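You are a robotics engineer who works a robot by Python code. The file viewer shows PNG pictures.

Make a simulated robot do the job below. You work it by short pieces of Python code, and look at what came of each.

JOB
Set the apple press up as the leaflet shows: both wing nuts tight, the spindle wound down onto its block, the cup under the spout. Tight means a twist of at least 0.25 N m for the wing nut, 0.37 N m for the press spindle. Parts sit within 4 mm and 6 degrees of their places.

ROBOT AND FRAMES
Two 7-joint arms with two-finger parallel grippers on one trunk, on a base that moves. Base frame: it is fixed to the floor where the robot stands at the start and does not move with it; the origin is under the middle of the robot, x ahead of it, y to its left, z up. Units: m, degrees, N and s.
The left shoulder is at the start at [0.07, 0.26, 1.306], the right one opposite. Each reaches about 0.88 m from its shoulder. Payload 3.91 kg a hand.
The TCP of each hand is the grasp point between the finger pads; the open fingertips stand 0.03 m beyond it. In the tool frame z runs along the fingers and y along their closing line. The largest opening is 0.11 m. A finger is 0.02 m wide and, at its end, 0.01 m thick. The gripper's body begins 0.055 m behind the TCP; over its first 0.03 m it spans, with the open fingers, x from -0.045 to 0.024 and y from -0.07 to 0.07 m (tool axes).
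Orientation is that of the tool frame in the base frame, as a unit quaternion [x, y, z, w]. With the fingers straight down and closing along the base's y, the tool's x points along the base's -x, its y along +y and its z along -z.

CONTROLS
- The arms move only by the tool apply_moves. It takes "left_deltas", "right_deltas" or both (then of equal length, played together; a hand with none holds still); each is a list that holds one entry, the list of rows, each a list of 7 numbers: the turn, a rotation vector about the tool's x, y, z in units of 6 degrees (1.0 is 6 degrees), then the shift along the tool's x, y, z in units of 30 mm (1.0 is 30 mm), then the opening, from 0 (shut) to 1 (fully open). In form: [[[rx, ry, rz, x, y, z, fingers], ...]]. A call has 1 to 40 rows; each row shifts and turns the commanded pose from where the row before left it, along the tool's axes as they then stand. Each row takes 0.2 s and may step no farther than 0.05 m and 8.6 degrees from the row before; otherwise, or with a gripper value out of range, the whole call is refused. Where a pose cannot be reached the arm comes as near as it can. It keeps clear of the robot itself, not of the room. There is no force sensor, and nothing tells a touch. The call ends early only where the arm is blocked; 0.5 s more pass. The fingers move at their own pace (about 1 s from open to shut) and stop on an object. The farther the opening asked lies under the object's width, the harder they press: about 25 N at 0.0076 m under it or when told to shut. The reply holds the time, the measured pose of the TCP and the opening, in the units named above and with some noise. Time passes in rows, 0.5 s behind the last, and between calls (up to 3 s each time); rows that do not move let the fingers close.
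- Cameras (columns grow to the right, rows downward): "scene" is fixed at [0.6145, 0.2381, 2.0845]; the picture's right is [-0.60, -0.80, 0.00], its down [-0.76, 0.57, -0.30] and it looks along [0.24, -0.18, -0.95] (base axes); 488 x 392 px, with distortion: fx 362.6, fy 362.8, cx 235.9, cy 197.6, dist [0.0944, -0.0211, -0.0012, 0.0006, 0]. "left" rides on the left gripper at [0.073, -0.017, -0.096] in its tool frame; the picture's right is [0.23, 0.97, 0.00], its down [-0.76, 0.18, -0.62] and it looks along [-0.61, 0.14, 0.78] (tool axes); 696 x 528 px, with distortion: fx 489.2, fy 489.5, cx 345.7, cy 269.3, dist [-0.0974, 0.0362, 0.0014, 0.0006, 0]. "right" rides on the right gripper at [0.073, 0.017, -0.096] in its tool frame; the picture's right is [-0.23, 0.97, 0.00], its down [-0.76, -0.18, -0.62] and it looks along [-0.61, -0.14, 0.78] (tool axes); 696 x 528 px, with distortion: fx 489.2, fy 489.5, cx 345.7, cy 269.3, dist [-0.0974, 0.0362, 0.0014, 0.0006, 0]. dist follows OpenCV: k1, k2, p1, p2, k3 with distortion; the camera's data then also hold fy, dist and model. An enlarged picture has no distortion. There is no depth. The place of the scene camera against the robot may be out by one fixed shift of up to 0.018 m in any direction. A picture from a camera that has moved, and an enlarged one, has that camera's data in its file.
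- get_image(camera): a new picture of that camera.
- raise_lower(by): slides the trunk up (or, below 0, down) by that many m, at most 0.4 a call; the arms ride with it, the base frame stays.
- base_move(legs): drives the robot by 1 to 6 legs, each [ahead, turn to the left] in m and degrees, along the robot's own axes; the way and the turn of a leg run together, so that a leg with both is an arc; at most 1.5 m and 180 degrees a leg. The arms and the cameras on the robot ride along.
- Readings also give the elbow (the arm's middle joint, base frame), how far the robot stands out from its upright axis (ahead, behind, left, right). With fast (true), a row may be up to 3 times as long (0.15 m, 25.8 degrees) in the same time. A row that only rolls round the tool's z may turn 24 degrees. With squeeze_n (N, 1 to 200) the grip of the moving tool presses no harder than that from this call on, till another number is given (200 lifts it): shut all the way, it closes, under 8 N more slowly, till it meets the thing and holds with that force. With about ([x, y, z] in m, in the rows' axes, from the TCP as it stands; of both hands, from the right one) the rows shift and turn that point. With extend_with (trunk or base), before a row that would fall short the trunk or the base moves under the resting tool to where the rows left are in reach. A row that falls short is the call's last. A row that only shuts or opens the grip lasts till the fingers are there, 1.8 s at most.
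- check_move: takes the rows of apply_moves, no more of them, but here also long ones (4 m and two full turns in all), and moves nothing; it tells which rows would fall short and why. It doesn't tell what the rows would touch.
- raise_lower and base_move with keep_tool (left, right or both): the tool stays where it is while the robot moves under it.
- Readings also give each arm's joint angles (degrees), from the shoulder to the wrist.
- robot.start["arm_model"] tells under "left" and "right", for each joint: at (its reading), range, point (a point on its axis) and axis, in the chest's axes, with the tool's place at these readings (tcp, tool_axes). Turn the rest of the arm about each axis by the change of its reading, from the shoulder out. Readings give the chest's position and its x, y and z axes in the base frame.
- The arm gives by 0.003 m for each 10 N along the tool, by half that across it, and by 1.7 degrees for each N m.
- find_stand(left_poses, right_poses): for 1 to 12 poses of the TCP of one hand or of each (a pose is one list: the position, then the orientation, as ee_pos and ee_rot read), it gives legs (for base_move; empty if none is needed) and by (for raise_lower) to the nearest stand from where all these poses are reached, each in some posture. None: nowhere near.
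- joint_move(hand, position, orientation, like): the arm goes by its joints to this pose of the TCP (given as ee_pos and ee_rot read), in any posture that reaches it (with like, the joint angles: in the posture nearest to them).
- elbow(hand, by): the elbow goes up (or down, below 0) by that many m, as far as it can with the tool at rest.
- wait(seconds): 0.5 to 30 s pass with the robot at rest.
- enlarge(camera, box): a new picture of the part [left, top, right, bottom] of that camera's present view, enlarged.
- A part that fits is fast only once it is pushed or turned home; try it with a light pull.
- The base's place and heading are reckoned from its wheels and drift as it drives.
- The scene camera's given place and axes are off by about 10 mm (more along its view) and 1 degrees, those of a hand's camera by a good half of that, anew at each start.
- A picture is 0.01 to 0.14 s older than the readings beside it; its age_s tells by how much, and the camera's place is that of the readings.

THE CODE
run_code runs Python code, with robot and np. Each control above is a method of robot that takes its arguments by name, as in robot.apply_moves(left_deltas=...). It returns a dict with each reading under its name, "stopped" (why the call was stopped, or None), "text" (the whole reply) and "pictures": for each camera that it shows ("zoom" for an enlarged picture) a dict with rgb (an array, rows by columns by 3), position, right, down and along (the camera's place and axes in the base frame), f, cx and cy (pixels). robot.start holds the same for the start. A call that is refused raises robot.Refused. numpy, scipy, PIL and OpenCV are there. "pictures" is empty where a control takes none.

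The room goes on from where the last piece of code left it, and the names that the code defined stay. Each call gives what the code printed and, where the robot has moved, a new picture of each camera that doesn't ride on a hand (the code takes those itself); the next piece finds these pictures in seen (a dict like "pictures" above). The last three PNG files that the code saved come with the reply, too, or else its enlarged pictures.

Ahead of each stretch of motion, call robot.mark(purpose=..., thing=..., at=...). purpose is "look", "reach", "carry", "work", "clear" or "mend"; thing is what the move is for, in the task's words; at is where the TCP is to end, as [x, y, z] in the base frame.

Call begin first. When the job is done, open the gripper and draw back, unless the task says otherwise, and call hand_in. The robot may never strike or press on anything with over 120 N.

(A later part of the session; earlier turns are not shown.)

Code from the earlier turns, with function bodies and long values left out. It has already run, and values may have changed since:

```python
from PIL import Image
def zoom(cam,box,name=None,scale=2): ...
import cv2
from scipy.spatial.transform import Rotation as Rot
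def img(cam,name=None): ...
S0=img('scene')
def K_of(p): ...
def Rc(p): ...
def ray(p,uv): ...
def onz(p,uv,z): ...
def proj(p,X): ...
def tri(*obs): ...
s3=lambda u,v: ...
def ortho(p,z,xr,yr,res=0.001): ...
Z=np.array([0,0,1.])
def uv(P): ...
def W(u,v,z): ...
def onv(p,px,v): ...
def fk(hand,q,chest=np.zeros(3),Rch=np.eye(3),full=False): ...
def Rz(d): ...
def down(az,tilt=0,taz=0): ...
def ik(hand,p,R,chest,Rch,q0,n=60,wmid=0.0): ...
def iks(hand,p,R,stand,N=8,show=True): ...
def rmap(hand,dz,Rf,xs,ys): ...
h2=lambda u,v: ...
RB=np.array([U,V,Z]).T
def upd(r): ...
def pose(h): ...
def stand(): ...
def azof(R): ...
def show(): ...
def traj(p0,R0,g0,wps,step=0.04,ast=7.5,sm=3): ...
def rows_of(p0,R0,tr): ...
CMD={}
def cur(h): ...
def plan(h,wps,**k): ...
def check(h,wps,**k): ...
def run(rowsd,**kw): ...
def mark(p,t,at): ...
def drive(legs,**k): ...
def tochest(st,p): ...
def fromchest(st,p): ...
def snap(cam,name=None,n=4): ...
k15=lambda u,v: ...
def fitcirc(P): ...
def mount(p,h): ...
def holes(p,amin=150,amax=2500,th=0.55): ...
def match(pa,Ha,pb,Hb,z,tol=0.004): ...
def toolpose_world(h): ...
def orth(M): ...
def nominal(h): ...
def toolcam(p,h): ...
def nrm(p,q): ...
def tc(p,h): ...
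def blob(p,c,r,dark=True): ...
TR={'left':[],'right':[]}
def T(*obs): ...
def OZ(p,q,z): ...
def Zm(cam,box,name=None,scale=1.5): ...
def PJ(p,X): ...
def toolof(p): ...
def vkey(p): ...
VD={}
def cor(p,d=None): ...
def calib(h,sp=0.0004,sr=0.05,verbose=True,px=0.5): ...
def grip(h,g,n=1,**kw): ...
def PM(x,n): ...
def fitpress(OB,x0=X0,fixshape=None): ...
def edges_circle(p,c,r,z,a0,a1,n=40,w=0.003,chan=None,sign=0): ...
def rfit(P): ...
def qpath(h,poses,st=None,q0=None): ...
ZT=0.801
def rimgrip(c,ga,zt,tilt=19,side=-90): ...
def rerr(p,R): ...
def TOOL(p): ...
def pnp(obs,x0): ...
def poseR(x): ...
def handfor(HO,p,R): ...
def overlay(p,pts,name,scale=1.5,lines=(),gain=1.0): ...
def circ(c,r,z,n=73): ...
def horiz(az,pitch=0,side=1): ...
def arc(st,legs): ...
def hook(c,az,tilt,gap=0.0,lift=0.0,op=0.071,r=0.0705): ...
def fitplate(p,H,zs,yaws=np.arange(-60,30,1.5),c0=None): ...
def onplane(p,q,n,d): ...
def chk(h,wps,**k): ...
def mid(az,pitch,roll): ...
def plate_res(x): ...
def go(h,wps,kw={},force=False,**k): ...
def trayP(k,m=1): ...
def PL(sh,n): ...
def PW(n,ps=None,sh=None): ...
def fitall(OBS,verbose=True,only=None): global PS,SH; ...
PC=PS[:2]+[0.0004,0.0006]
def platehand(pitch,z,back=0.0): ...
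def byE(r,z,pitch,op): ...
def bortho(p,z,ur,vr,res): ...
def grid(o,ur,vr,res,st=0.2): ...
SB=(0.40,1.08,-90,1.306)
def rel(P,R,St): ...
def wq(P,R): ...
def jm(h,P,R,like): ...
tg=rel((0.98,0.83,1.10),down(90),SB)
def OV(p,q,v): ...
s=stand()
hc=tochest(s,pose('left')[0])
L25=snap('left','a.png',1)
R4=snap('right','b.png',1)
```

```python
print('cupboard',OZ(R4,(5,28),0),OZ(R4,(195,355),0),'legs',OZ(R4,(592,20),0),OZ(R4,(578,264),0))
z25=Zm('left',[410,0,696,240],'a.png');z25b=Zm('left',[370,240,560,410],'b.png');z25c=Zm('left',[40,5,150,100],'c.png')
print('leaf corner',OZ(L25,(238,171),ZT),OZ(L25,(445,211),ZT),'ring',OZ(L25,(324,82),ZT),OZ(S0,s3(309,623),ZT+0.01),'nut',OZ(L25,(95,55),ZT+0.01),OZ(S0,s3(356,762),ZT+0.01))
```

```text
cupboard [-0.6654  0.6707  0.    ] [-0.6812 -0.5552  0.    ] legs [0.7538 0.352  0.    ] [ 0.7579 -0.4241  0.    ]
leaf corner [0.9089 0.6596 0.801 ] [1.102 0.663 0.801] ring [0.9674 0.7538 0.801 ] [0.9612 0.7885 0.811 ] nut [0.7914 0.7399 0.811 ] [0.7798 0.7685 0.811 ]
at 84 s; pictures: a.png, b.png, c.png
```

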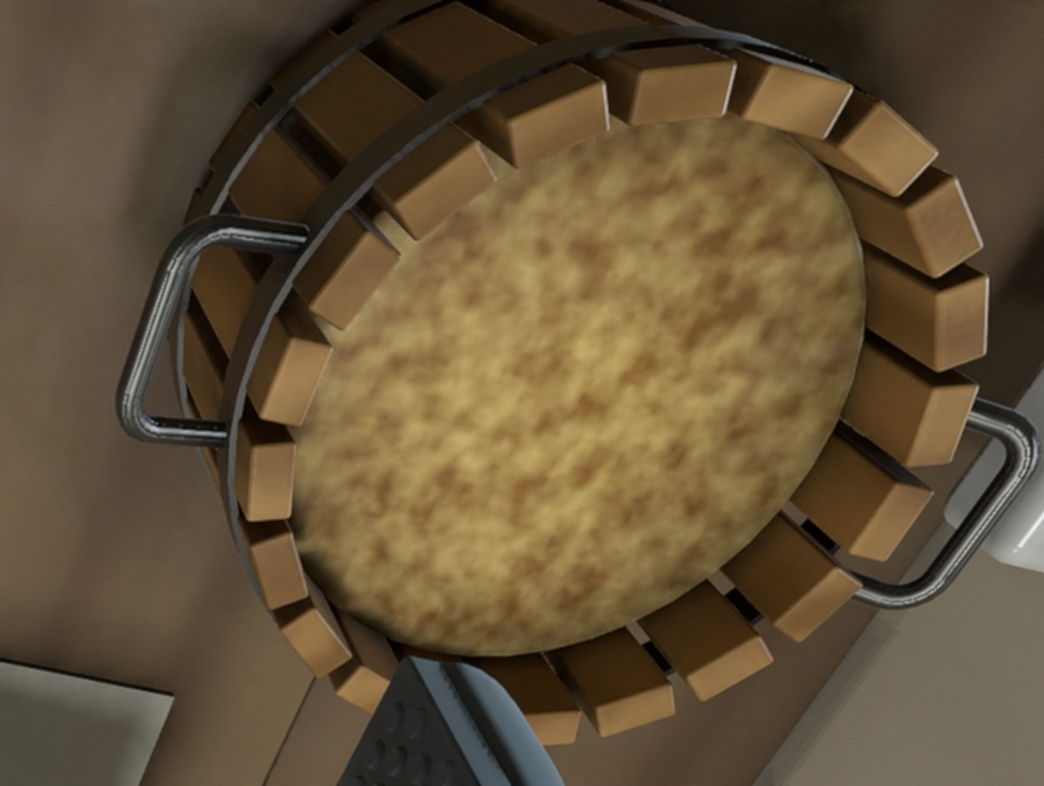

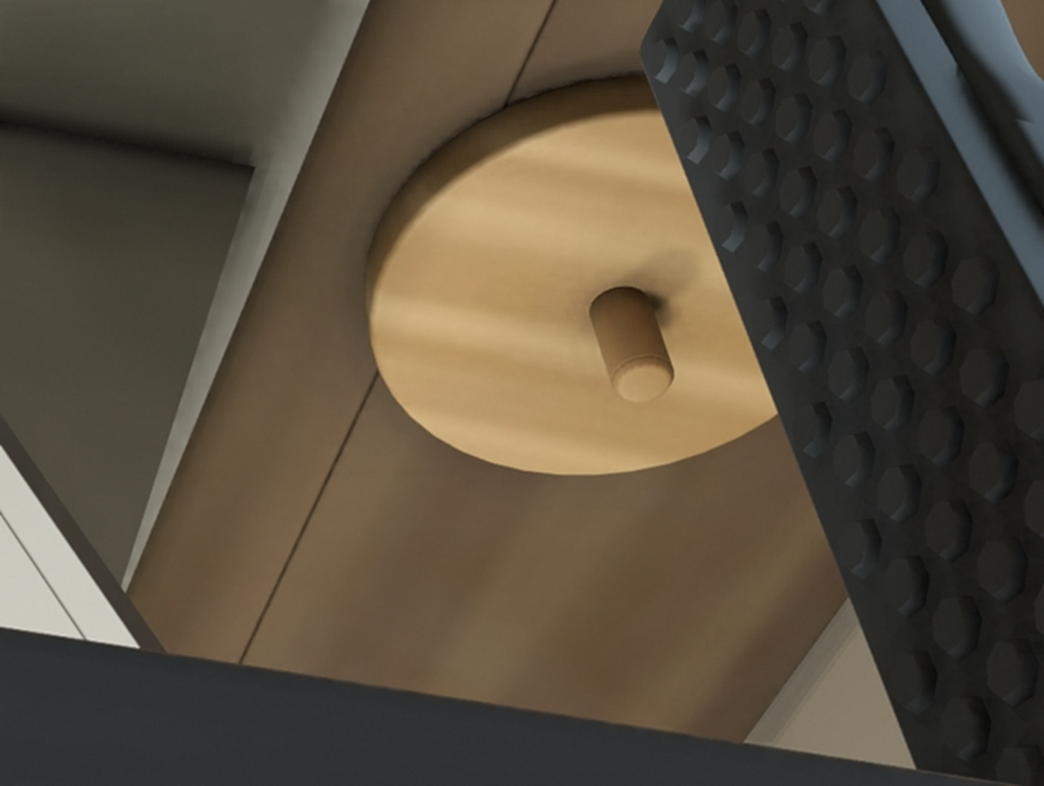

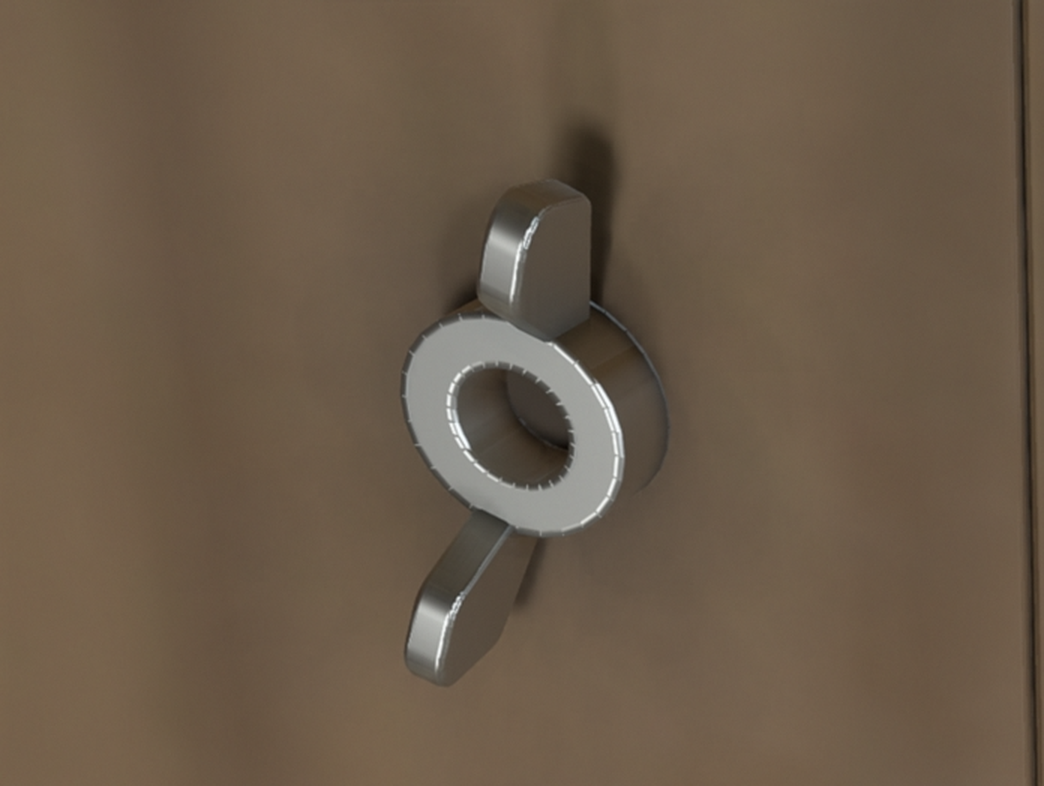

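```python
mark('look','wing nut',(1.0,0.83,1.10))
wp=[((1.0,0.84,1.10),down(0,8,90),0.7),((1.02,0.85,1.10),down(-90,22,90),0.75)]
print(chk('left',wp,ast=8.4))
go('left',wp,ast=8.4);show()
L26=snap('left','a.png',1)
```

```text
(24, 'every row is in reach')
err mm [ 1.1 -0.8  0.8] deg [ 0.11  0.28 -0.21] open 0.0823
left [1.0211 0.8492 1.1008] az -90.33 z [-0.0032  0.3763 -0.9265] open 0.0823 [-7.2, 123.1, -28.7, 114.0, -66.3, 24.4, -74.0] elbow [0.98 0.94 1.5 ]
right [0.2053 0.6427 1.1886] az 90.25 z [-0.0012 -0.0016 -1.    ] open 0.1099 [125.9, 30.9, -106.6, 128.9, -72.4, 25.2, -172.3] elbow [-0.02  0.7   1.5 ]
stand [  0.4021   1.057  -89.55     1.3069] t 89.4 stopped None
at 89 s; pictures: scene, a.png
```

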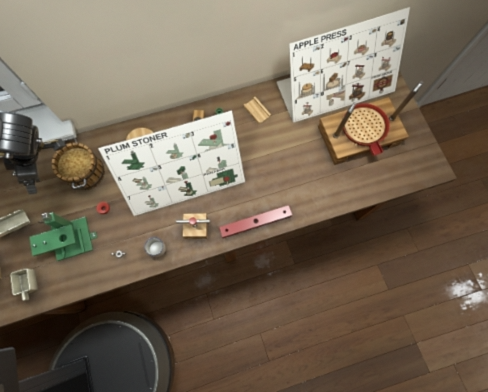

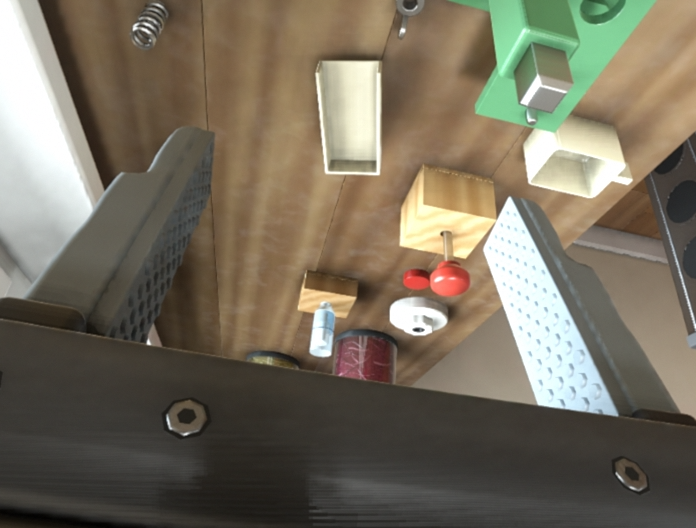

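```python
z26=Zm('left',[340,0,600,150],'a.png')
print('nut2',OZ(L26,(410,3),ZT+0.012),OZ(L26,(402,34),ZT+0.02))
print('stoner post top',[OZ(L26,(543,96),z) for z in(0.93,0.95,0.97)],[OZ(S0,s3(137,648),z) for z in(0.93,0.95,0.97)])
outer=[(505,121),(606,80),(645,70),(737,62),(765,62),(852,89),(886,107),(938,153),(957,180),(983,245),(988,277),(986,352),(978,385),(950,460),(933,492),(885,560),(862,585),(800,640),(772,660),(702,700),(674,713),(603,736),(273,608),(249,520),(251,440),(261,415),(296,337),(310,306),(367,229),(395,208),(478,141)]
for z in(0.905,0.911,0.917):
    print(z,fitcirc([OZ(z25,k15(*q),z) for q in outer]))
zr=0.911;BC,BR,_=fitcirc([OZ(z25,k15(*q),zr) for q in outer])
pulp=[(800,135),(845,200),(865,300),(845,410),(790,500),(710,578),(620,630),(520,655),(420,650),(350,617)]
for z in(0.885,0.889,0.893): print('pulp',z,fitcirc([OZ(z25,k15(*q),z) for q in pulp]))
for z in(0.885,0.889,0.893):
    h=[OZ(z25,k15(*q),z)[:2]-BC for q in[(178,262),(130,400),(300,237),(215,432),(1025,465),(930,590)]];print('handle',z,[(round(float(np.linalg.norm(x)),4),round(float(np.degrees(np.arctan2(x[1],x[0]))),1)) for x in h])
    print('  axis',np.degrees(np.arctan2(*(h[4]+h[5]-h[0]-h[1])[::-1])),'mid',(h[4]+h[5]+h[0]+h[1])/4)
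print('inner',fitcirc([OZ(z25,k15(*q),zr) for q in[(516,166),(609,127),(638,124),(724,117),(743,117),(826,138),(837,148),(897,196),(905,207),(935,277),(938,294),(934,371),(929,388),(905,466),(894,483),(848,553),(301,425),(332,348),(341,329),(400,254),(415,240),(496,177)]]))
```

```text
nut2 [0.9821 0.9492 0.813 ] [0.9816 0.9703 0.821 ]
stoner post top [array([0.9112, 0.9157, 0.93  ]), array([0.9222, 0.9017, 0.95  ]), array([0.9333, 0.8876, 0.97  ])] [array([0.9425, 0.9323, 0.93  ]), array([0.9345, 0.9235, 0.95  ]), array([0.9265, 0.9146, 0.97  ])]
0.905 (array([1.1275, 0.7928]), np.float64(0.06993246964800715), np.float64(0.00028296570359279626))
0.911 (array([1.124 , 0.7945]), np.float64(0.06847517765157425), np.float64(0.0002770691056721796))
0.917 (array([1.1205, 0.7962]), np.float64(0.06701788565513914), np.float64(0.0002711725077515914))
pulp 0.885 (array([1.1247, 0.794 ]), np.float64(0.060124102373416685), np.float64(0.0003106381219195842))
pulp 0.889 (array([1.1226, 0.7951]), np.float64(0.05934308668734527), np.float64(0.0003066029141355478))
pulp 0.893 (array([1.1204, 0.7961]), np.float64(0.05856207100129087), np.float64(0.00030256770635149504))
handle 0.885 [(0.0876, 174.2), (0.0894, -167.2), (0.0682, 164.0), (0.0708, -161.7), (0.1052, 6.1), (0.1061, -10.6)]
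  axis 0.39700580410255804 mid [ 0.0086 -0.0048]
handle 0.889 [(0.0887, 173.7), (0.0901, -168.1), (0.0697, 163.7), (0.0716, -163.1), (0.1018, 6.8), (0.1024, -10.2)]
  axis 0.3970058041025525 mid [ 0.0064 -0.0037]
handle 0.893 [(0.0898, 173.2), (0.0908, -169.1), (0.0711, 163.3), (0.0725, -164.4), (0.0984, 7.6), (0.0988, -9.8)]
  axis 0.39700580410254704 mid [ 0.0041 -0.0026]
inner (array([1.1237, 0.7946]), np.float64(0.060317639874581386), np.float64(0.00025329150727685556))
at 89 s; pictures: a.png
```

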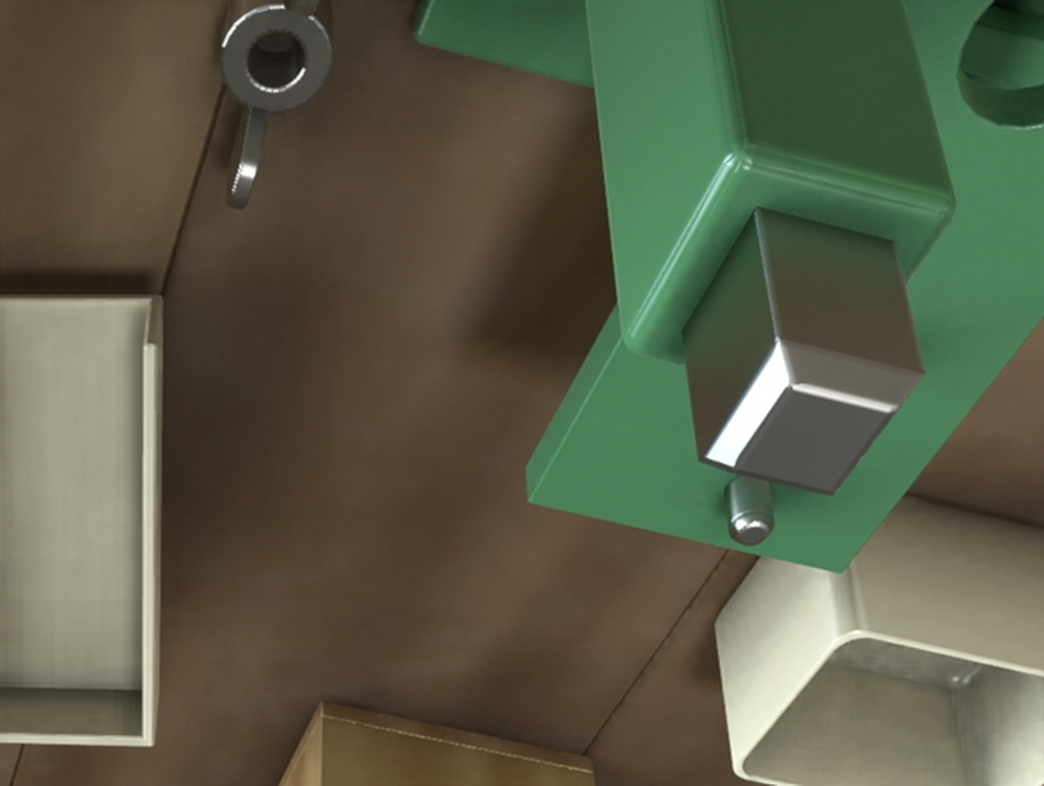

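```python
NUT2=OZ(L26,(410,3),ZT+0.012)
BC=np.array([1.125,0.794]);gb=np.array([BC[0]-0.0772,BC[1]-0.0005,0.917])
mark('reach','basket',gb)
go('left',[((1.04,0.80,1.04),down(-89.6,5,90),0.6),(gb+[0,0,0.05],down(-89.6),0.52)]);show()
L27=snap('left','a.png',1)
```

```text
err mm [ 1.4 -1.4  0.3] deg [-0.09  0.07 -0.15] open 0.0572
left [1.0492 0.7921 0.9673] az -89.75 z [-0.0012 -0.0016 -1.    ] open 0.0572 [0.4, 105.7, -41.4, 105.7, -46.9, 5.2, -78.4] elbow [1.03 0.97 1.39]
right [0.2052 0.6425 1.1885] az 90.25 z [-0.0012 -0.0016 -1.    ] open 0.1099 [125.9, 30.9, -106.6, 128.9, -72.4, 25.2, -172.3] elbow [-0.02  0.7   1.5 ]
stand [  0.4021   1.057  -89.55     1.3069] t 91.7 stopped None
at 92 s; pictures: scene, a.png
```

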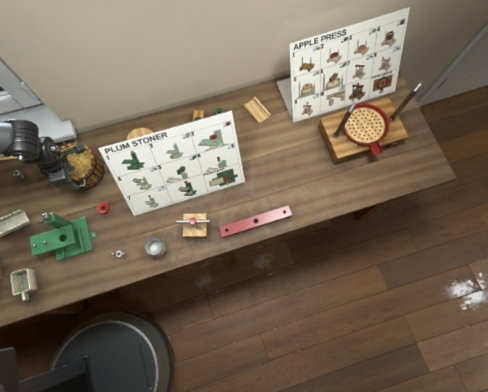

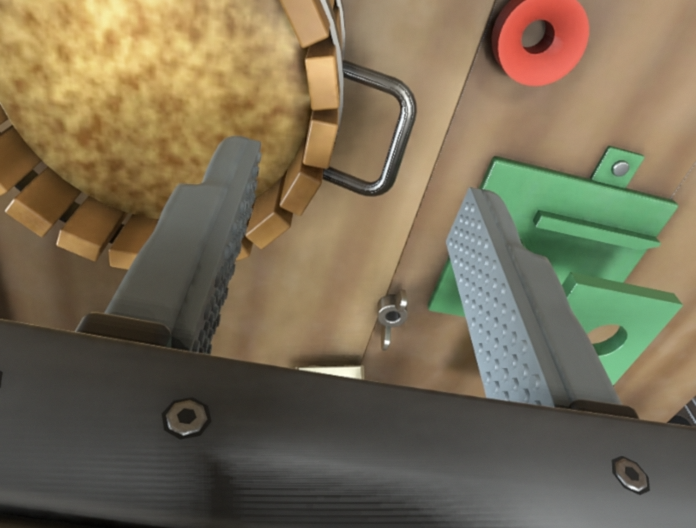

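```python
z27=Zm('left',[220,0,450,260],None);z27b=Zm('left',[350,270,440,360],'b.png')
hp=[(1.125+0.0925*np.cos(a),0.794+0.0925*np.sin(a),0.899) for a in np.radians([172,188])]
overlay(z27,hp,'a.png',1.5,[circ(BC,0.069,0.909),circ(BC,0.0607,0.909),circ(BC,0.0603,0.884)])
```

```text
at 92 s; pictures: b.png, a.png
```

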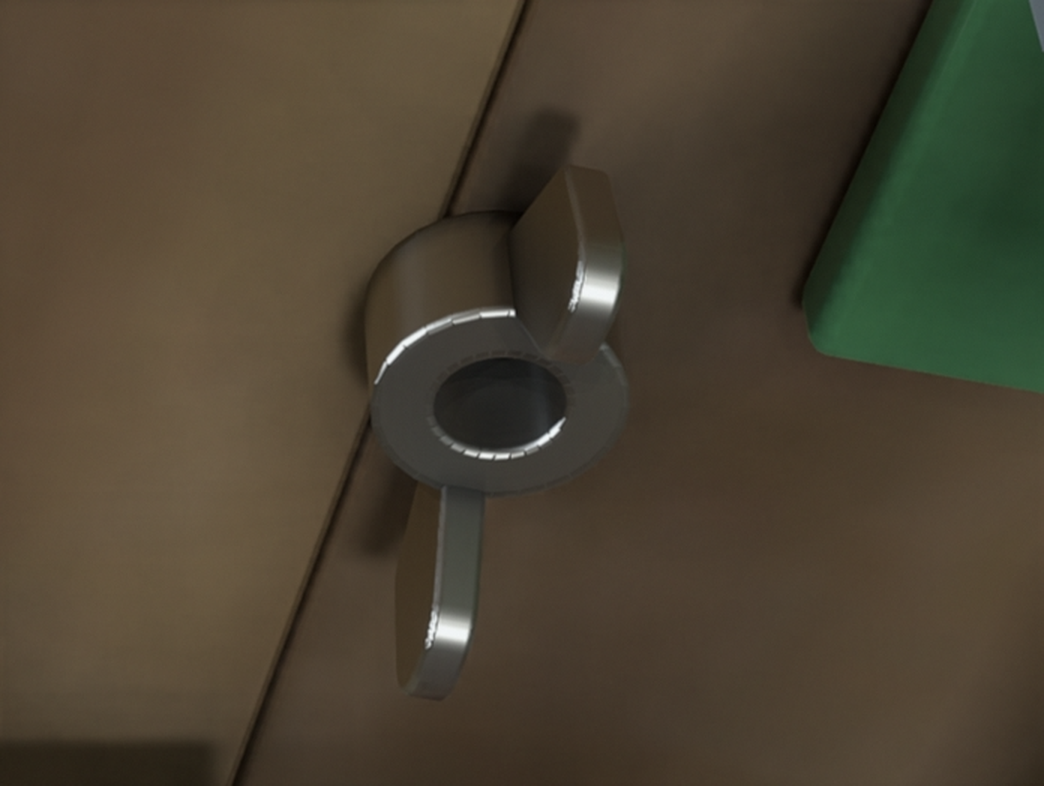

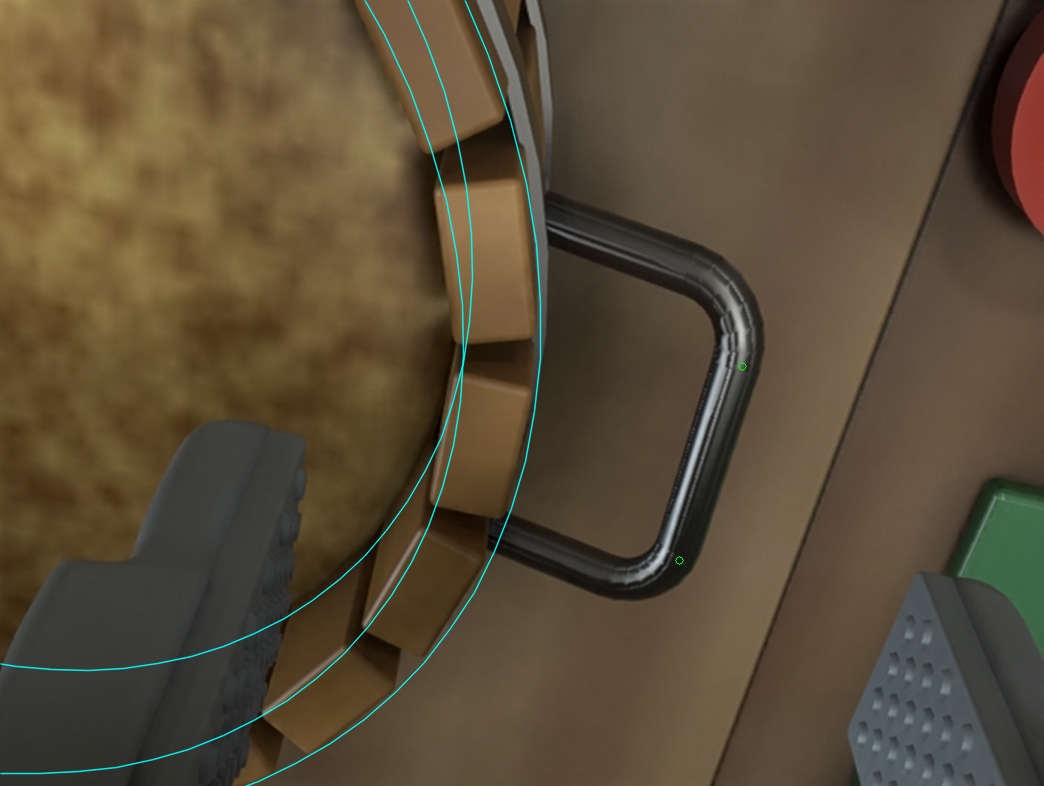

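```python
bt={'Ao-':((261,415),(520,180)),'Ao+':((296,337),(532,338)),'Ai+':((332,348),(455,343)),'Ai-':((301,425),(436,193)),'Bo-':((310,306),(531,390)),'Bo+':((367,229),(505,517)),'Bi+':((400,254),(431,502)),'Bi-':((341,329),(456,375))}
BT=[[(z25,k15(*a)),(z27,k15(*b))] for a,b in bt.values()]
TR['left']+=BT+[[(z26,k15(276,57)),(z27b,k15(499,403))]]
sL=calib('left',0.0008,0.1)
for k,t in zip(bt,BT): print(k,T(*t))
print('h+',T((z25,k15(192,240)),(z27,k15(655,572))),'h-',T((z25,k15(136,422)),(z27,k15(728,290))))
print('nut2',T(*TR['left'][-1]))
zr=np.mean([T(*t)[0][2] for t in BT]);print(zr,fitcirc([OZ(z25,k15(*q),zr) for q in outer]))
for z in(0.882,0.886): print('pulp',z,fitcirc([OZ(z25,k15(*q),z) for q in pulp]))
```

```text
dt mm [-2.4369  2.1063  5.8335] dr deg [ 0.2619 -0.6062 -0.331 ] 
sd [0.4587 0.5516 1.3494] [0.1695 0.1541 0.0857] rest [ 0.0097  0.0559  0.0301  0.0247  0.0246 -0.0649] rms 1.86 max 15.18 view dev (np.float64(6.750832570433217), np.float64(0.3087662410744982))
Ao- (array([1.0621, 0.7736, 0.8715]), [0.0016, 0.0016])
Ao+ (array([1.0584, 0.7918, 0.8781]), [0.0006, 0.0006])
Ai+ (array([1.0669, 0.7929, 0.881 ]), [0.0008, 0.0008])
Ai- (array([1.0708, 0.7756, 0.8765]), [0.0029, 0.0029])
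Bo- (array([1.0576, 0.7984, 0.8796]), [0.0012, 0.0012])
Bo+ (array([1.0588, 0.8153, 0.8855]), [0.0029, 0.0029])
Bi+ (array([1.0678, 0.8137, 0.8872]), [0.0013, 0.0013])
Bi- (array([1.0663, 0.7969, 0.8818]), [0.0004, 0.0004])
h+ (array([1.0317, 0.8106, 0.8924]), [0.0048, 0.0048]) h- (array([1.0335, 0.7736, 0.89  ]), [0.0044, 0.0044])
nut2 (array([0.9847, 0.9497, 0.8144]), [0.0001, 0.0001])
0.88012111369451 (array([1.1324, 0.7851]), np.float64(0.07520264766583719), np.float64(0.0003202404780062129))
pulp 0.882 (array([1.1166, 0.7925]), np.float64(0.060311600658516054), np.float64(0.00031536801102565116))
pulp 0.886 (array([1.1145, 0.7935]), np.float64(0.05953254448277248), np.float64(0.00031129434370568283))
at 92 s; pictures: none, as the robot has not moved
```

```python
TR['left']=TR['left'][:-9]+TR['left'][-1:]
for k in(vkey(z25),): VD.pop(k,None)
sL=calib('left',0.0008,0.1,False)
inner=[(516,166),(609,127),(301,425),(332,348),(341,329),(400,254),(415,240),(496,177),(291,519),(294,443)]
c25=outer+inner;c27=[(436,193),(520,180),(532,338),(455,343),(456,375),(531,390),(505,517),(431,502),(424,527),(484,560),(424,657),(362,628),(347,644),(396,688),(310,753),(263,715),(428,152),(504,118)]
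A=np.array([OZ(z25,k15(*q),0.909) for q in c25]);B=np.array([OZ(z27,k15(*q),0.909) for q in c27]);D=np.linalg.norm(A[:,None]-B[None],axis=2)
BT=[[(z25,k15(*c25[D[:,j].argmin()])),(z27,k15(*c27[j]))] for j in range(len(B)) if D[:,j].min()<0.0035]
print(len(BT),D.min(0).round(4))
for t in BT: print(T(*t))
```

```text
17 [0.0011 0.0003 0.0017 0.0012 0.0005 0.0004 0.0006 0.0009 0.0008 0.0004 0.0005 0.0011 0.0009 0.0011 0.0004 0.0009 0.0029 0.006 ]
(array([1.0706, 0.7673, 0.9103]), [0.0003, 0.0003])
(array([1.0628, 0.7646, 0.9089]), [0.0001, 0.0001])
(array([1.0576, 0.7802, 0.9075]), [0.0006, 0.0006])
(array([1.0656, 0.7821, 0.909 ]), [0.0006, 0.0006])
(array([1.0651, 0.7857, 0.9091]), [0.0003, 0.0003])
(array([1.0568, 0.7856, 0.9087]), [0.0002, 0.0002])
(array([1.0568, 0.8012, 0.9093]), [0.0003, 0.0003])
(array([1.0649, 0.8011, 0.9091]), [0.0004, 0.0004])
(array([1.0652, 0.8047, 0.9087]), [0.0004, 0.0004])
(array([1.0576, 0.8072, 0.9089]), [0.0002, 0.0002])
(array([1.0621, 0.8223, 0.9089]), [0.0003, 0.0003])
(array([1.0701, 0.8198, 0.9089]), [0.0005, 0.0005])
(array([1.0716, 0.8226, 0.9088]), [0.0005, 0.0005])
(array([1.0649, 0.8269, 0.9101]), [0.0001, 0.0001])
(array([1.0743, 0.8402, 0.9094]), [0.0, 0.0])
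(array([1.0806, 0.8357, 0.909 ]), [0.0004, 0.0004])
(array([1.0725, 0.7652, 0.905 ]), [0.0, 0.0])
at 92 s; pictures: none, as the robot has not moved
```

```python
TR['left']+=BT[:16:2];sL=calib('left',0.0008,0.1)
hp_,hm_=T((z25,k15(192,240)),(z27,k15(655,572))),T((z25,k15(136,422)),(z27,k15(728,290)));print(hp_,hm_)
zr=np.mean([T(*t)[0][2] for t in BT[:16]]);BC,BR,_=fitcirc([OZ(z25,k15(*q),zr) for q in outer]);print(zr,BC,BR)
BPT=np.array([T(*t)[0] for t in BT[:16]])-[BC[0],BC[1],ZT]
hm=(hp_[0]+hm_[0])/2;print('handle az',np.degrees(np.arctan2(*(hm[:2]-BC)[::-1])))
gb=np.array([BC[0]-0.0775,0.7935,0.9165])
go('left',[(gb,down(-89.6),0.47,0.018)])
grip('left',0.0)
L28=snap('left',None,1)
mark('carry','basket',(0.88,-0.204,0.997))
go('left',[(gb+[0,0,0.02],None,0,0.007)])
L29=snap('left',None,1);Image.fromarray(np.hstack([L28['rgb'],L29['rgb']])).save('a.png');print(rerr(L28,down(-89.6)),rerr(L29,down(-89.6)))
```

```text
dt mm [-3.0038  2.2681  5.7642] dr deg [ 0.3126 -0.4013 -0.2352] 
sd [0.4323 0.5479 1.2647] [0.1687 0.1438 0.0815] rest [ 0.0097  0.0559  0.03    0.0237  0.0251 -0.0645] rms 0.41 max 2.96 view dev (np.float64(1.2393954321562277), np.float64(0.09506905574466672))
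(array([1.0352, 0.8106, 0.8963]), [0.0002, 0.0002]) (array([1.037 , 0.7741, 0.8954]), [0.0004, 0.0004])
0.9087699171646481 [1.1256 0.7942] 0.06907202312265222
handle az -178.81557524137077
err mm [ 1.  -1.9  0.3] deg [ 0.07  0.09 -0.06] open 0.0525
opening 0.0362
err mm [ 1.  -1.1 -3. ] deg [0.18 0.85 0.1 ] open 0.0371
[0.0949 0.1548 0.0124] [0.0906 0.9369 0.1432]
at 96 s; pictures: scene, a.png
```

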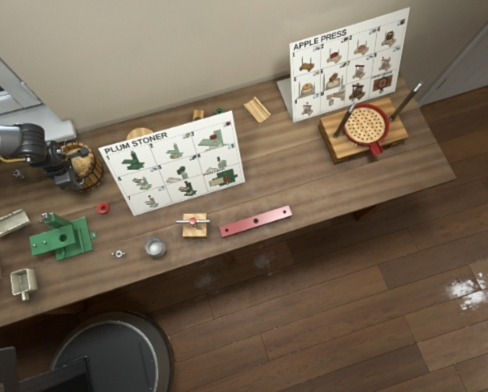

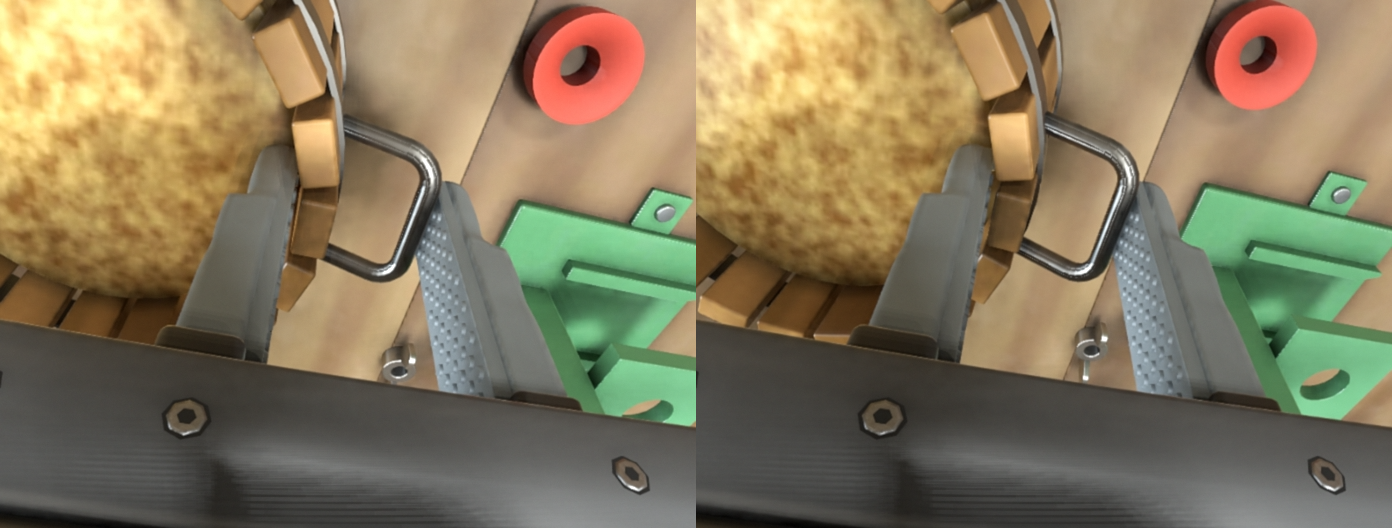

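```python
z29=Zm('left',[220,0,470,320],'a.png');z29b=Zm('left',[0,200,220,360],'b.png')
print(toolof(L28)[0],toolof(L29)[0]);print(BPT.round(4))
sb=Zm('scene',[38,128,120,205],'c.png',2)
```

```text
[1.0505 0.7929 0.9171] [1.0508 0.7922 0.9341]
[[-0.0548 -0.0268  0.1089]
 [-0.0626 -0.0296  0.1076]
 [-0.0679 -0.0139  0.1062]
 [-0.0598 -0.012   0.1077]
 [-0.0603 -0.0084  0.1078]
 [-0.0687 -0.0085  0.1074]
 [-0.0687  0.0071  0.1081]
 [-0.0605  0.007   0.1079]
 [-0.0603  0.0106  0.1075]
 [-0.0679  0.0132  0.1076]
 [-0.0634  0.0283  0.1076]
 [-0.0554  0.0258  0.1077]
 [-0.0539  0.0286  0.1076]
 [-0.0606  0.0329  0.1089]
 [-0.0512  0.0463  0.1081]
 [-0.0448  0.0417  0.1078]]
at 96 s; pictures: a.png, b.png, c.png
```

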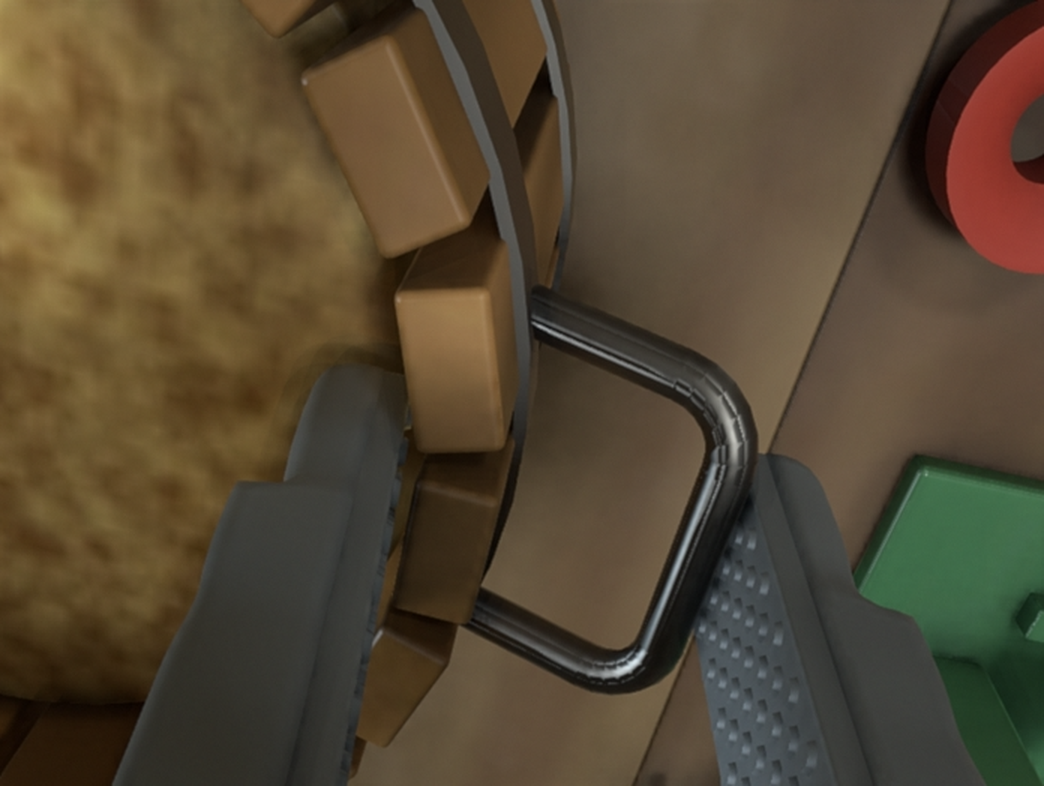

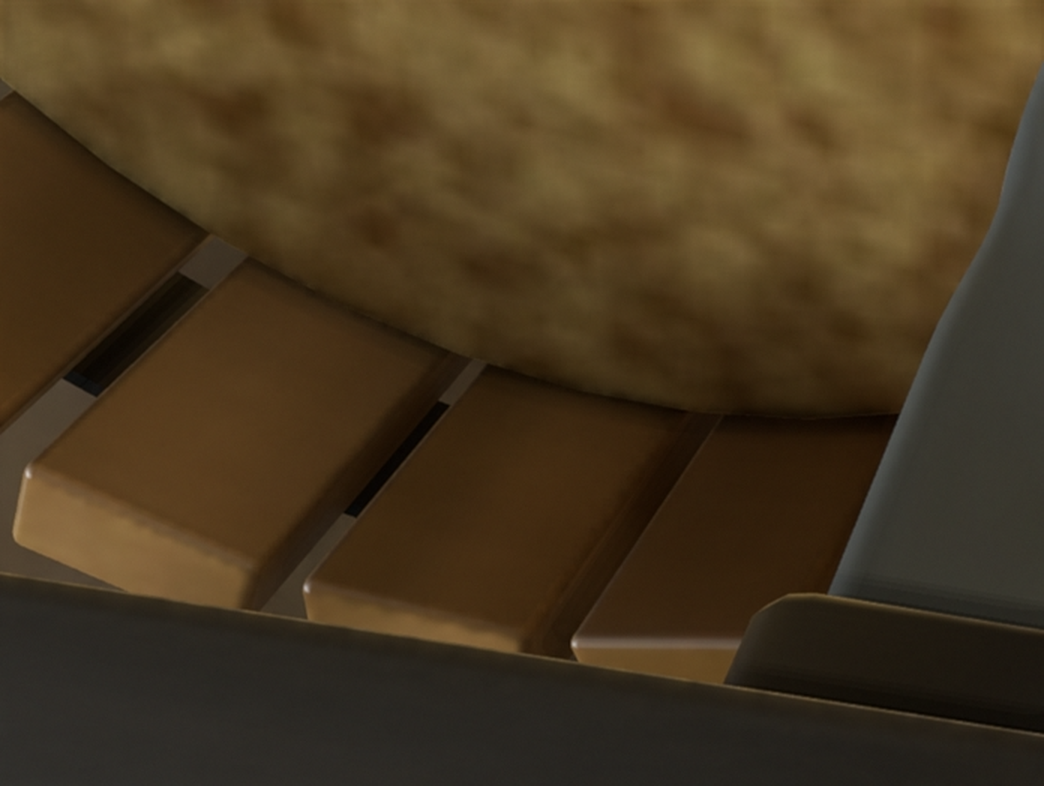

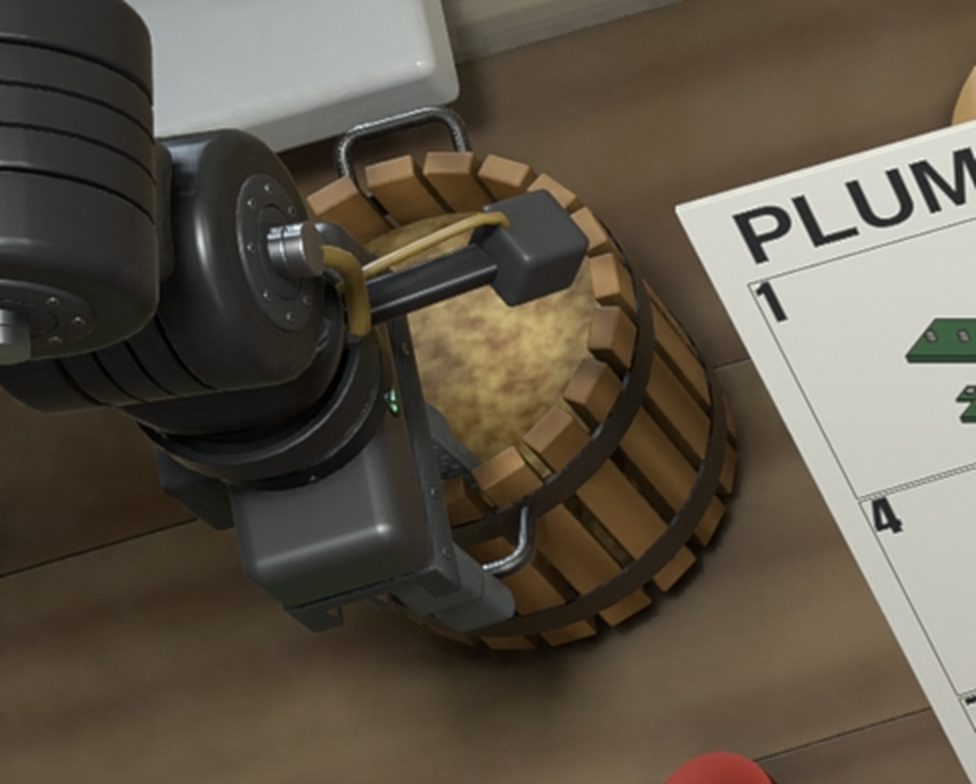

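```python
def stave(k,io,s,z=0.1077):
    """k staves from the near handle toward +v; io 'i'/'o'; s=+1 the +v-ward end"""
    return Rz(-18*k)@np.array([-(0.0604 if io=='i' else 0.0685),s*0.0078,z])
o29=[(z29,k15(*q),stave(*m)) for q,m in[((305,78),(-2,'i',-1)),((388,35),(-2,'o',-1)),((471,225),(-2,'o',1)),((386,257),(-2,'i',1)),((398,296),(-1,'i',-1)),((487,291),(-1,'o',-1)),((504,450),(-1,'o',1)),((415,452),(-1,'i',1)),((398,608),(0,'i',1)),((470,624),(0,'o',1))]]
x=pnp(o29,[1.125,0.794,0.81,0,5,0])
for k in range(3,8): print(k,[(PJ(z29b,x[:3]+poseR(x)@stave(k,'i',s_))[0]*1.5).round() for s_ in(-1,1)])
```

```text
[1.1144 0.7928 0.8098 0.1576 6.7683 0.4052] rms px 1.29
3 [array([1012.,  597.]), array([827., 644.])]
4 [array([784., 649.]), array([578., 645.])]
5 [array([531., 639.]), array([313., 587.])]
6 [array([263., 570.]), array([ 39., 470.])]
7 [array([-12., 442.]), array([-236.,  292.])]
at 96 s; pictures: none, as the robot has not moved
```

```python
o29+=[(z29b,k15(*q),stave(*m)) for q,m in[((575,644),(4,'i',1)),((308,589),(5,'i',1)),((248,572),(6,'i',-1)),((29,471),(6,'i',1))]]
x29=pnp(o29,x);print('far edge',x29[:3]+poseR(x29)@[0.069,0,0],'near edge',x29[:3]+poseR(x29)@[-0.069,0,0])
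t,R=toolof(z29);print('handle in tool',R.T@(x29[:3]+poseR(x29)@[-0.089,0,0.095]-t),'rim in tool',R.T@(x29[:3]+poseR(x29)@[-0.0604,0,0.1077]-t))
```

```text
[ 1.1158  0.7919  0.8105 -0.228   6.132   0.2331] rms px 1.51
far edge [1.1844 0.7921 0.8031] near edge [1.0471 0.7916 0.8178]
handle in tool [0.0002 0.0131 0.0199] rim in tool [ 0.0003 -0.0166  0.0098]
at 96 s; pictures: none, as the robot has not moved
```

```python
go('left',[(gb+[0,0,0.035],None,0,0.006)])
z30=Zm('left',[220,0,470,320],None);z30b=Zm('left',[0,200,220,360],None)
Image.fromarray(np.vstack([np.hstack([z29['rgb'],z30['rgb']]),np.hstack([z29b['rgb'],z30b['rgb']])])).save('a.png');print(rerr(z30,down(-89.6)))
def track(pa,pb_,qs,w=28):
    g=lambda p:cv2.cvtColor(p['rgb'],cv2.COLOR_RGB2GRAY).astype('f4');A,B=g(pa),g(pb_);out=[]
    A=cv2.copyMakeBorder(A,100,100,100,100,cv2.BORDER_REPLICATE);B=cv2.copyMakeBorder(B,100,100,100,100,cv2.BORDER_REPLICATE)
    for q in qs:
        x,y=int(round(q[0]))+100,int(round(q[1]))+100;m=cv2.matchTemplate(B[y-w-50:y+w+51,x-w-50:x+w+51],A[y-w:y+w+1,x-w:x+w+1],cv2.TM_CCOEFF_NORMED);_,c,_,l=cv2.minMaxLoc(m);out.append((q[0]+l[0]-50,q[1]+l[1]-50,c))
    return np.array(out)
tk=track(z29,z30,[o[1] for o in o29[:10]]);tkb=track(z29b,z30b,[o[1] for o in o29[10:]]);print(np.r_[tk,tkb]-[[o[1][0],o[1][1],0] for o in o29])
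o30=[(z30,t[:2],o[2]) for t,o in zip(tk,o29[:10]) if t[2]>0.8]+[(z30b,t[:2],o[2]) for t,o in zip(tkb,o29[10:]) if t[2]>0.8]
x30=pnp(o30,x29+[0,0,0.015,0,0,0]);print('far edge',x30[:3]+poseR(x30)@[0.069,0,0])
```

```text
err mm [ 2.7 -0.5 -3.5] deg [ 0.12  0.76 -0.06] open 0.0372
[-0.0028  0.6078  0.0352]
[[  7.     -11.       0.9224]
 [ 14.     -14.       0.9066]
 [  6.     -13.       0.8936]
 [  3.     -13.       0.9565]
 [  2.     -12.       0.9745]
 [  0.     -11.       0.9526]
 [  6.     -12.       0.8434]
 [  1.     -13.       0.9427]
 [  0.     -13.       0.9066]
 [  0.      -9.       0.8718]
 [ 31.     -50.       0.7616]
 [ 50.     -50.       0.6386]
 [ 49.     -50.       0.779 ]
 [ 12.      19.       0.3021]]
[ 1.1167  0.7921  0.8251  0.8677  5.1329 -0.8309] rms px 2.62
far edge [1.1855 0.7911 0.8189]
at 97 s; pictures: scene, a.png
```

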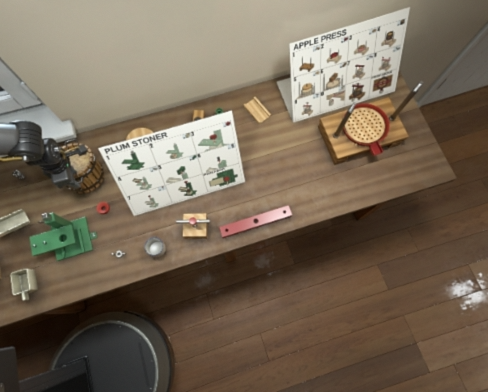

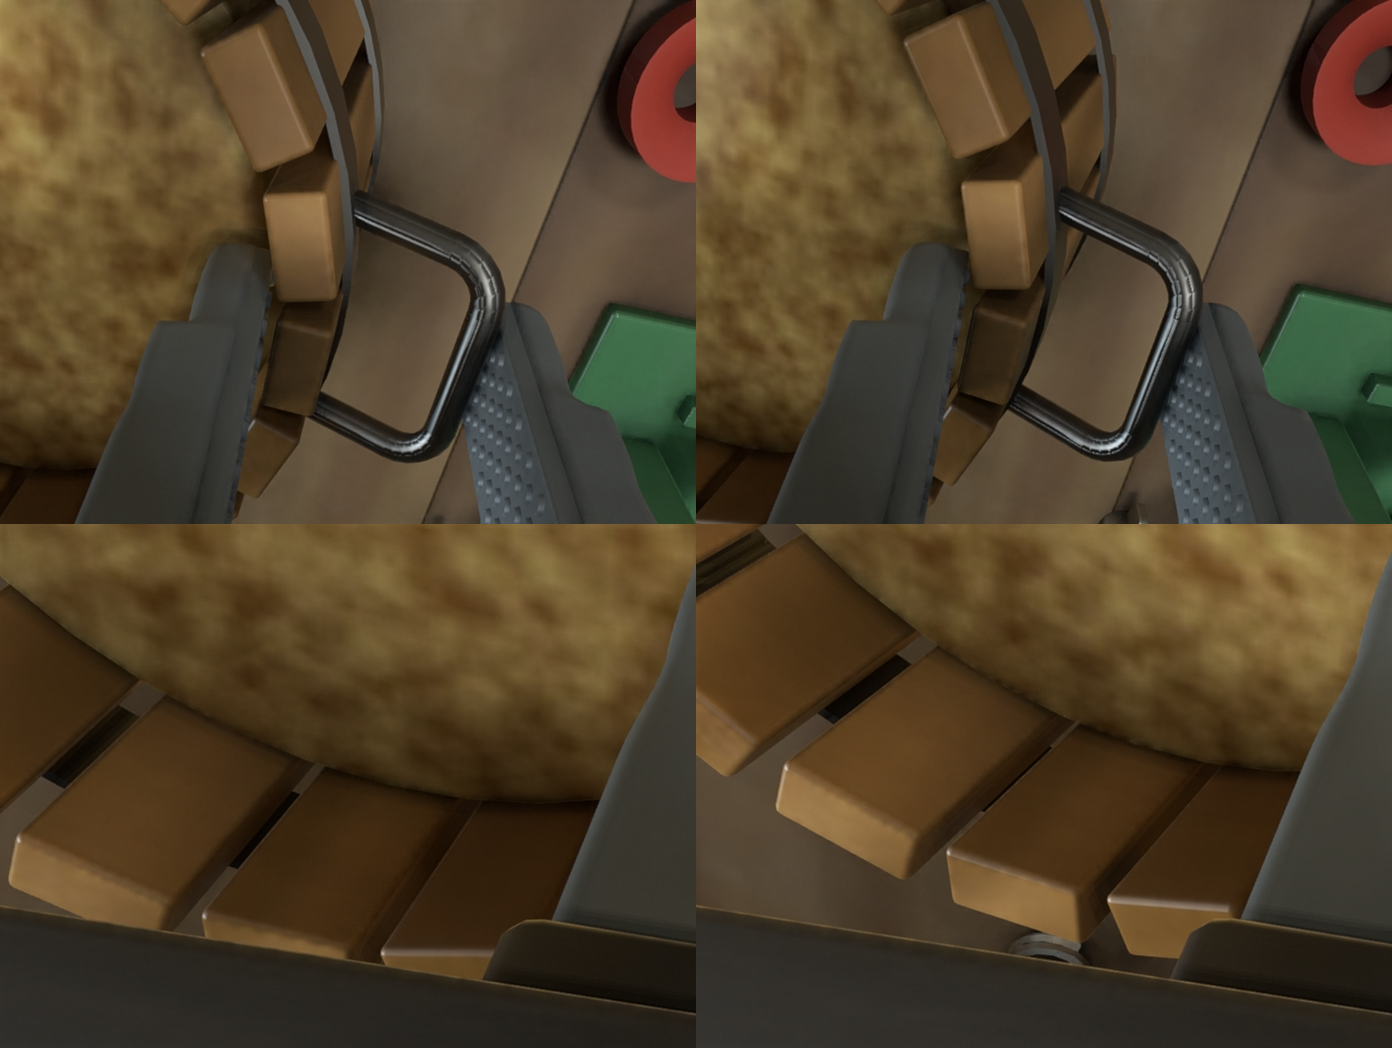

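```python
mark('mend','basket',gb)
go('left',[(gb+[0.001,0,0.0005],None,0,0.009)])
grip('left',0.5)
L31=snap('left',None,1);Image.fromarray(np.hstack([L28['rgb'],L31['rgb']])).save('a.png')
def wallgrip(c,zrim,a,side,tilt=18,depth=0.021,lift=0.0):
    """pinch the basket's wall at azimuth a, hand leaning outward"""
    er=Rz(a)@np.array([1.,0,0]);R=down(a+side,tilt,a+180);t=np.radians(tilt)
    mid=np.array([c[0],c[1],zrim-depth/2+lift])+er*0.0643
    return mid-(0.03-depth/2)*R[:,2]+Z*0.0012,R
for nm,c,zr_,st in[('pick',BC,0.909,(0.57,0.80,10,1.27)),('pick',BC,0.909,(0.56,0.72,18,1.27)),('press',PC,0.989,(0.42,-0.24,10,1.35)),('press',PC,0.989,(0.40,-0.2,5,1.43))]:
    for a in(140,150):
        print(nm,st,a)
        iks('left',*wallgrip(c,zr_,a,90),st,N=14);iks('right',*wallgrip(c,zr_,a-180,90),st,N=10)
```

```text
err mm [ 1.9 -1.3  6.1] deg [ 0.09 -0.07  0.1 ] open 0.0355
opening 0.0549
pick (0.57, 0.8, 10, 1.27) 140
left [1.0718 0.8394 0.9182] margin 24 [  89.    1. -109.   93.  -58.  -14. -140.] elbow [0.97 1.11 1.25] j5 [1.03 0.9  1.17] 6
right [1.1795 0.749  0.9182] margin 20 [  90.   15. -115.   63.  -64.   28.  -78.] elbow [1.06 0.55 1.26] j5 [1.21 0.71 1.18] 6
pick (0.57, 0.8, 10, 1.27) 150
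left [1.0647 0.8294 0.9182] margin 21 [  88.   -2. -108.   93.  -62.  -18. -127.] elbow [0.97 1.09 1.25] j5 [1.02 0.87 1.18] 9
right [1.1865 0.7591 0.9182] margin 19 [  91.    9. -120.   55.  -65.   35.  -90.] elbow [1.06 0.59 1.26] j5 [1.22 0.74 1.17] 6
pick (0.56, 0.72, 18, 1.27) 140
left [1.0718 0.8394 0.9182] margin 22 [  92.    1. -115.   89.  -50.   -7. -150.] elbow [0.91 1.08 1.27] j5 [1.02 0.9  1.17] 5
right [1.1795 0.749  0.9182] margin 21 [  89.   17. -113.   64.  -63.   26.  -72.] elbow [1.08 0.53 1.25] j5 [1.21 0.71 1.18] 6
pick (0.56, 0.72, 18, 1.27) 150
left [1.0647 0.8294 0.9182] margin 23 [  89.   -0. -109.   90.  -57.  -13. -140.] elbow [0.91 1.08 1.25] j5 [1.01 0.88 1.17] 6
right [1.1865 0.7591 0.9182] margin 20 [  90.   11. -118.   55.  -64.   33.  -84.] elbow [1.08 0.57 1.26] j5 [1.22 0.74 1.17] 6
press (0.42, -0.24, 10, 1.35) 140
left [ 0.9067 -0.1583  0.9982] margin 28 [  94.    5. -117.  101.  -50.  -14. -137.] elbow [0.82 0.1  1.36] j5 [ 0.86 -0.1   1.25] 6
right [ 1.0144 -0.2487  0.9982] margin 21 [  90.   11. -114.   64.  -63.   27.  -73.] elbow [ 0.91 -0.46  1.33] j5 [ 1.04 -0.29  1.26] 6
press (0.42, -0.24, 10, 1.35) 150
left [ 0.8996 -0.1683  0.9982] margin 26 [  92.    3. -114.  102.  -56.  -18. -124.] elbow [0.82 0.09 1.35] j5 [ 0.85 -0.13  1.26] 9
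right [ 1.0214 -0.2386  0.9982] margin 20 [  90.    5. -119.   56.  -64.   34.  -85.] elbow [ 0.91 -0.43  1.34] j5 [ 1.05 -0.26  1.25] 6
press (0.4, -0.2, 5, 1.43) 140
left [ 0.9067 -0.1583  0.9982] margin 28 [  81.    5. -116.   90.  -49.  -20. -144.] elbow [0.82 0.1  1.36] j5 [ 0.87 -0.1   1.25] 6
right [ 1.0144 -0.2487  0.9982] margin 21 [  80.   -2. -125.   36.  -59.   39.  -88.] elbow [ 0.86 -0.38  1.35] j5 [ 1.04 -0.27  1.25] 9
press (0.4, -0.2, 5, 1.43) 150
left [ 0.8996 -0.1683  0.9982] margin 27 [  77.    4. -109.   90.  -57.  -26. -133.] elbow [0.81 0.09 1.34] j5 [ 0.86 -0.12  1.25] 11
right [ 1.0214 -0.2386  0.9982] margin 9 [  46.  -14.    1.   45.    9. -105.  127.] elbow [ 0.77 -0.34  1.2 ] j5 [ 1.   -0.28  1.18] 7
at 100 s; pictures: scene, a.png
```

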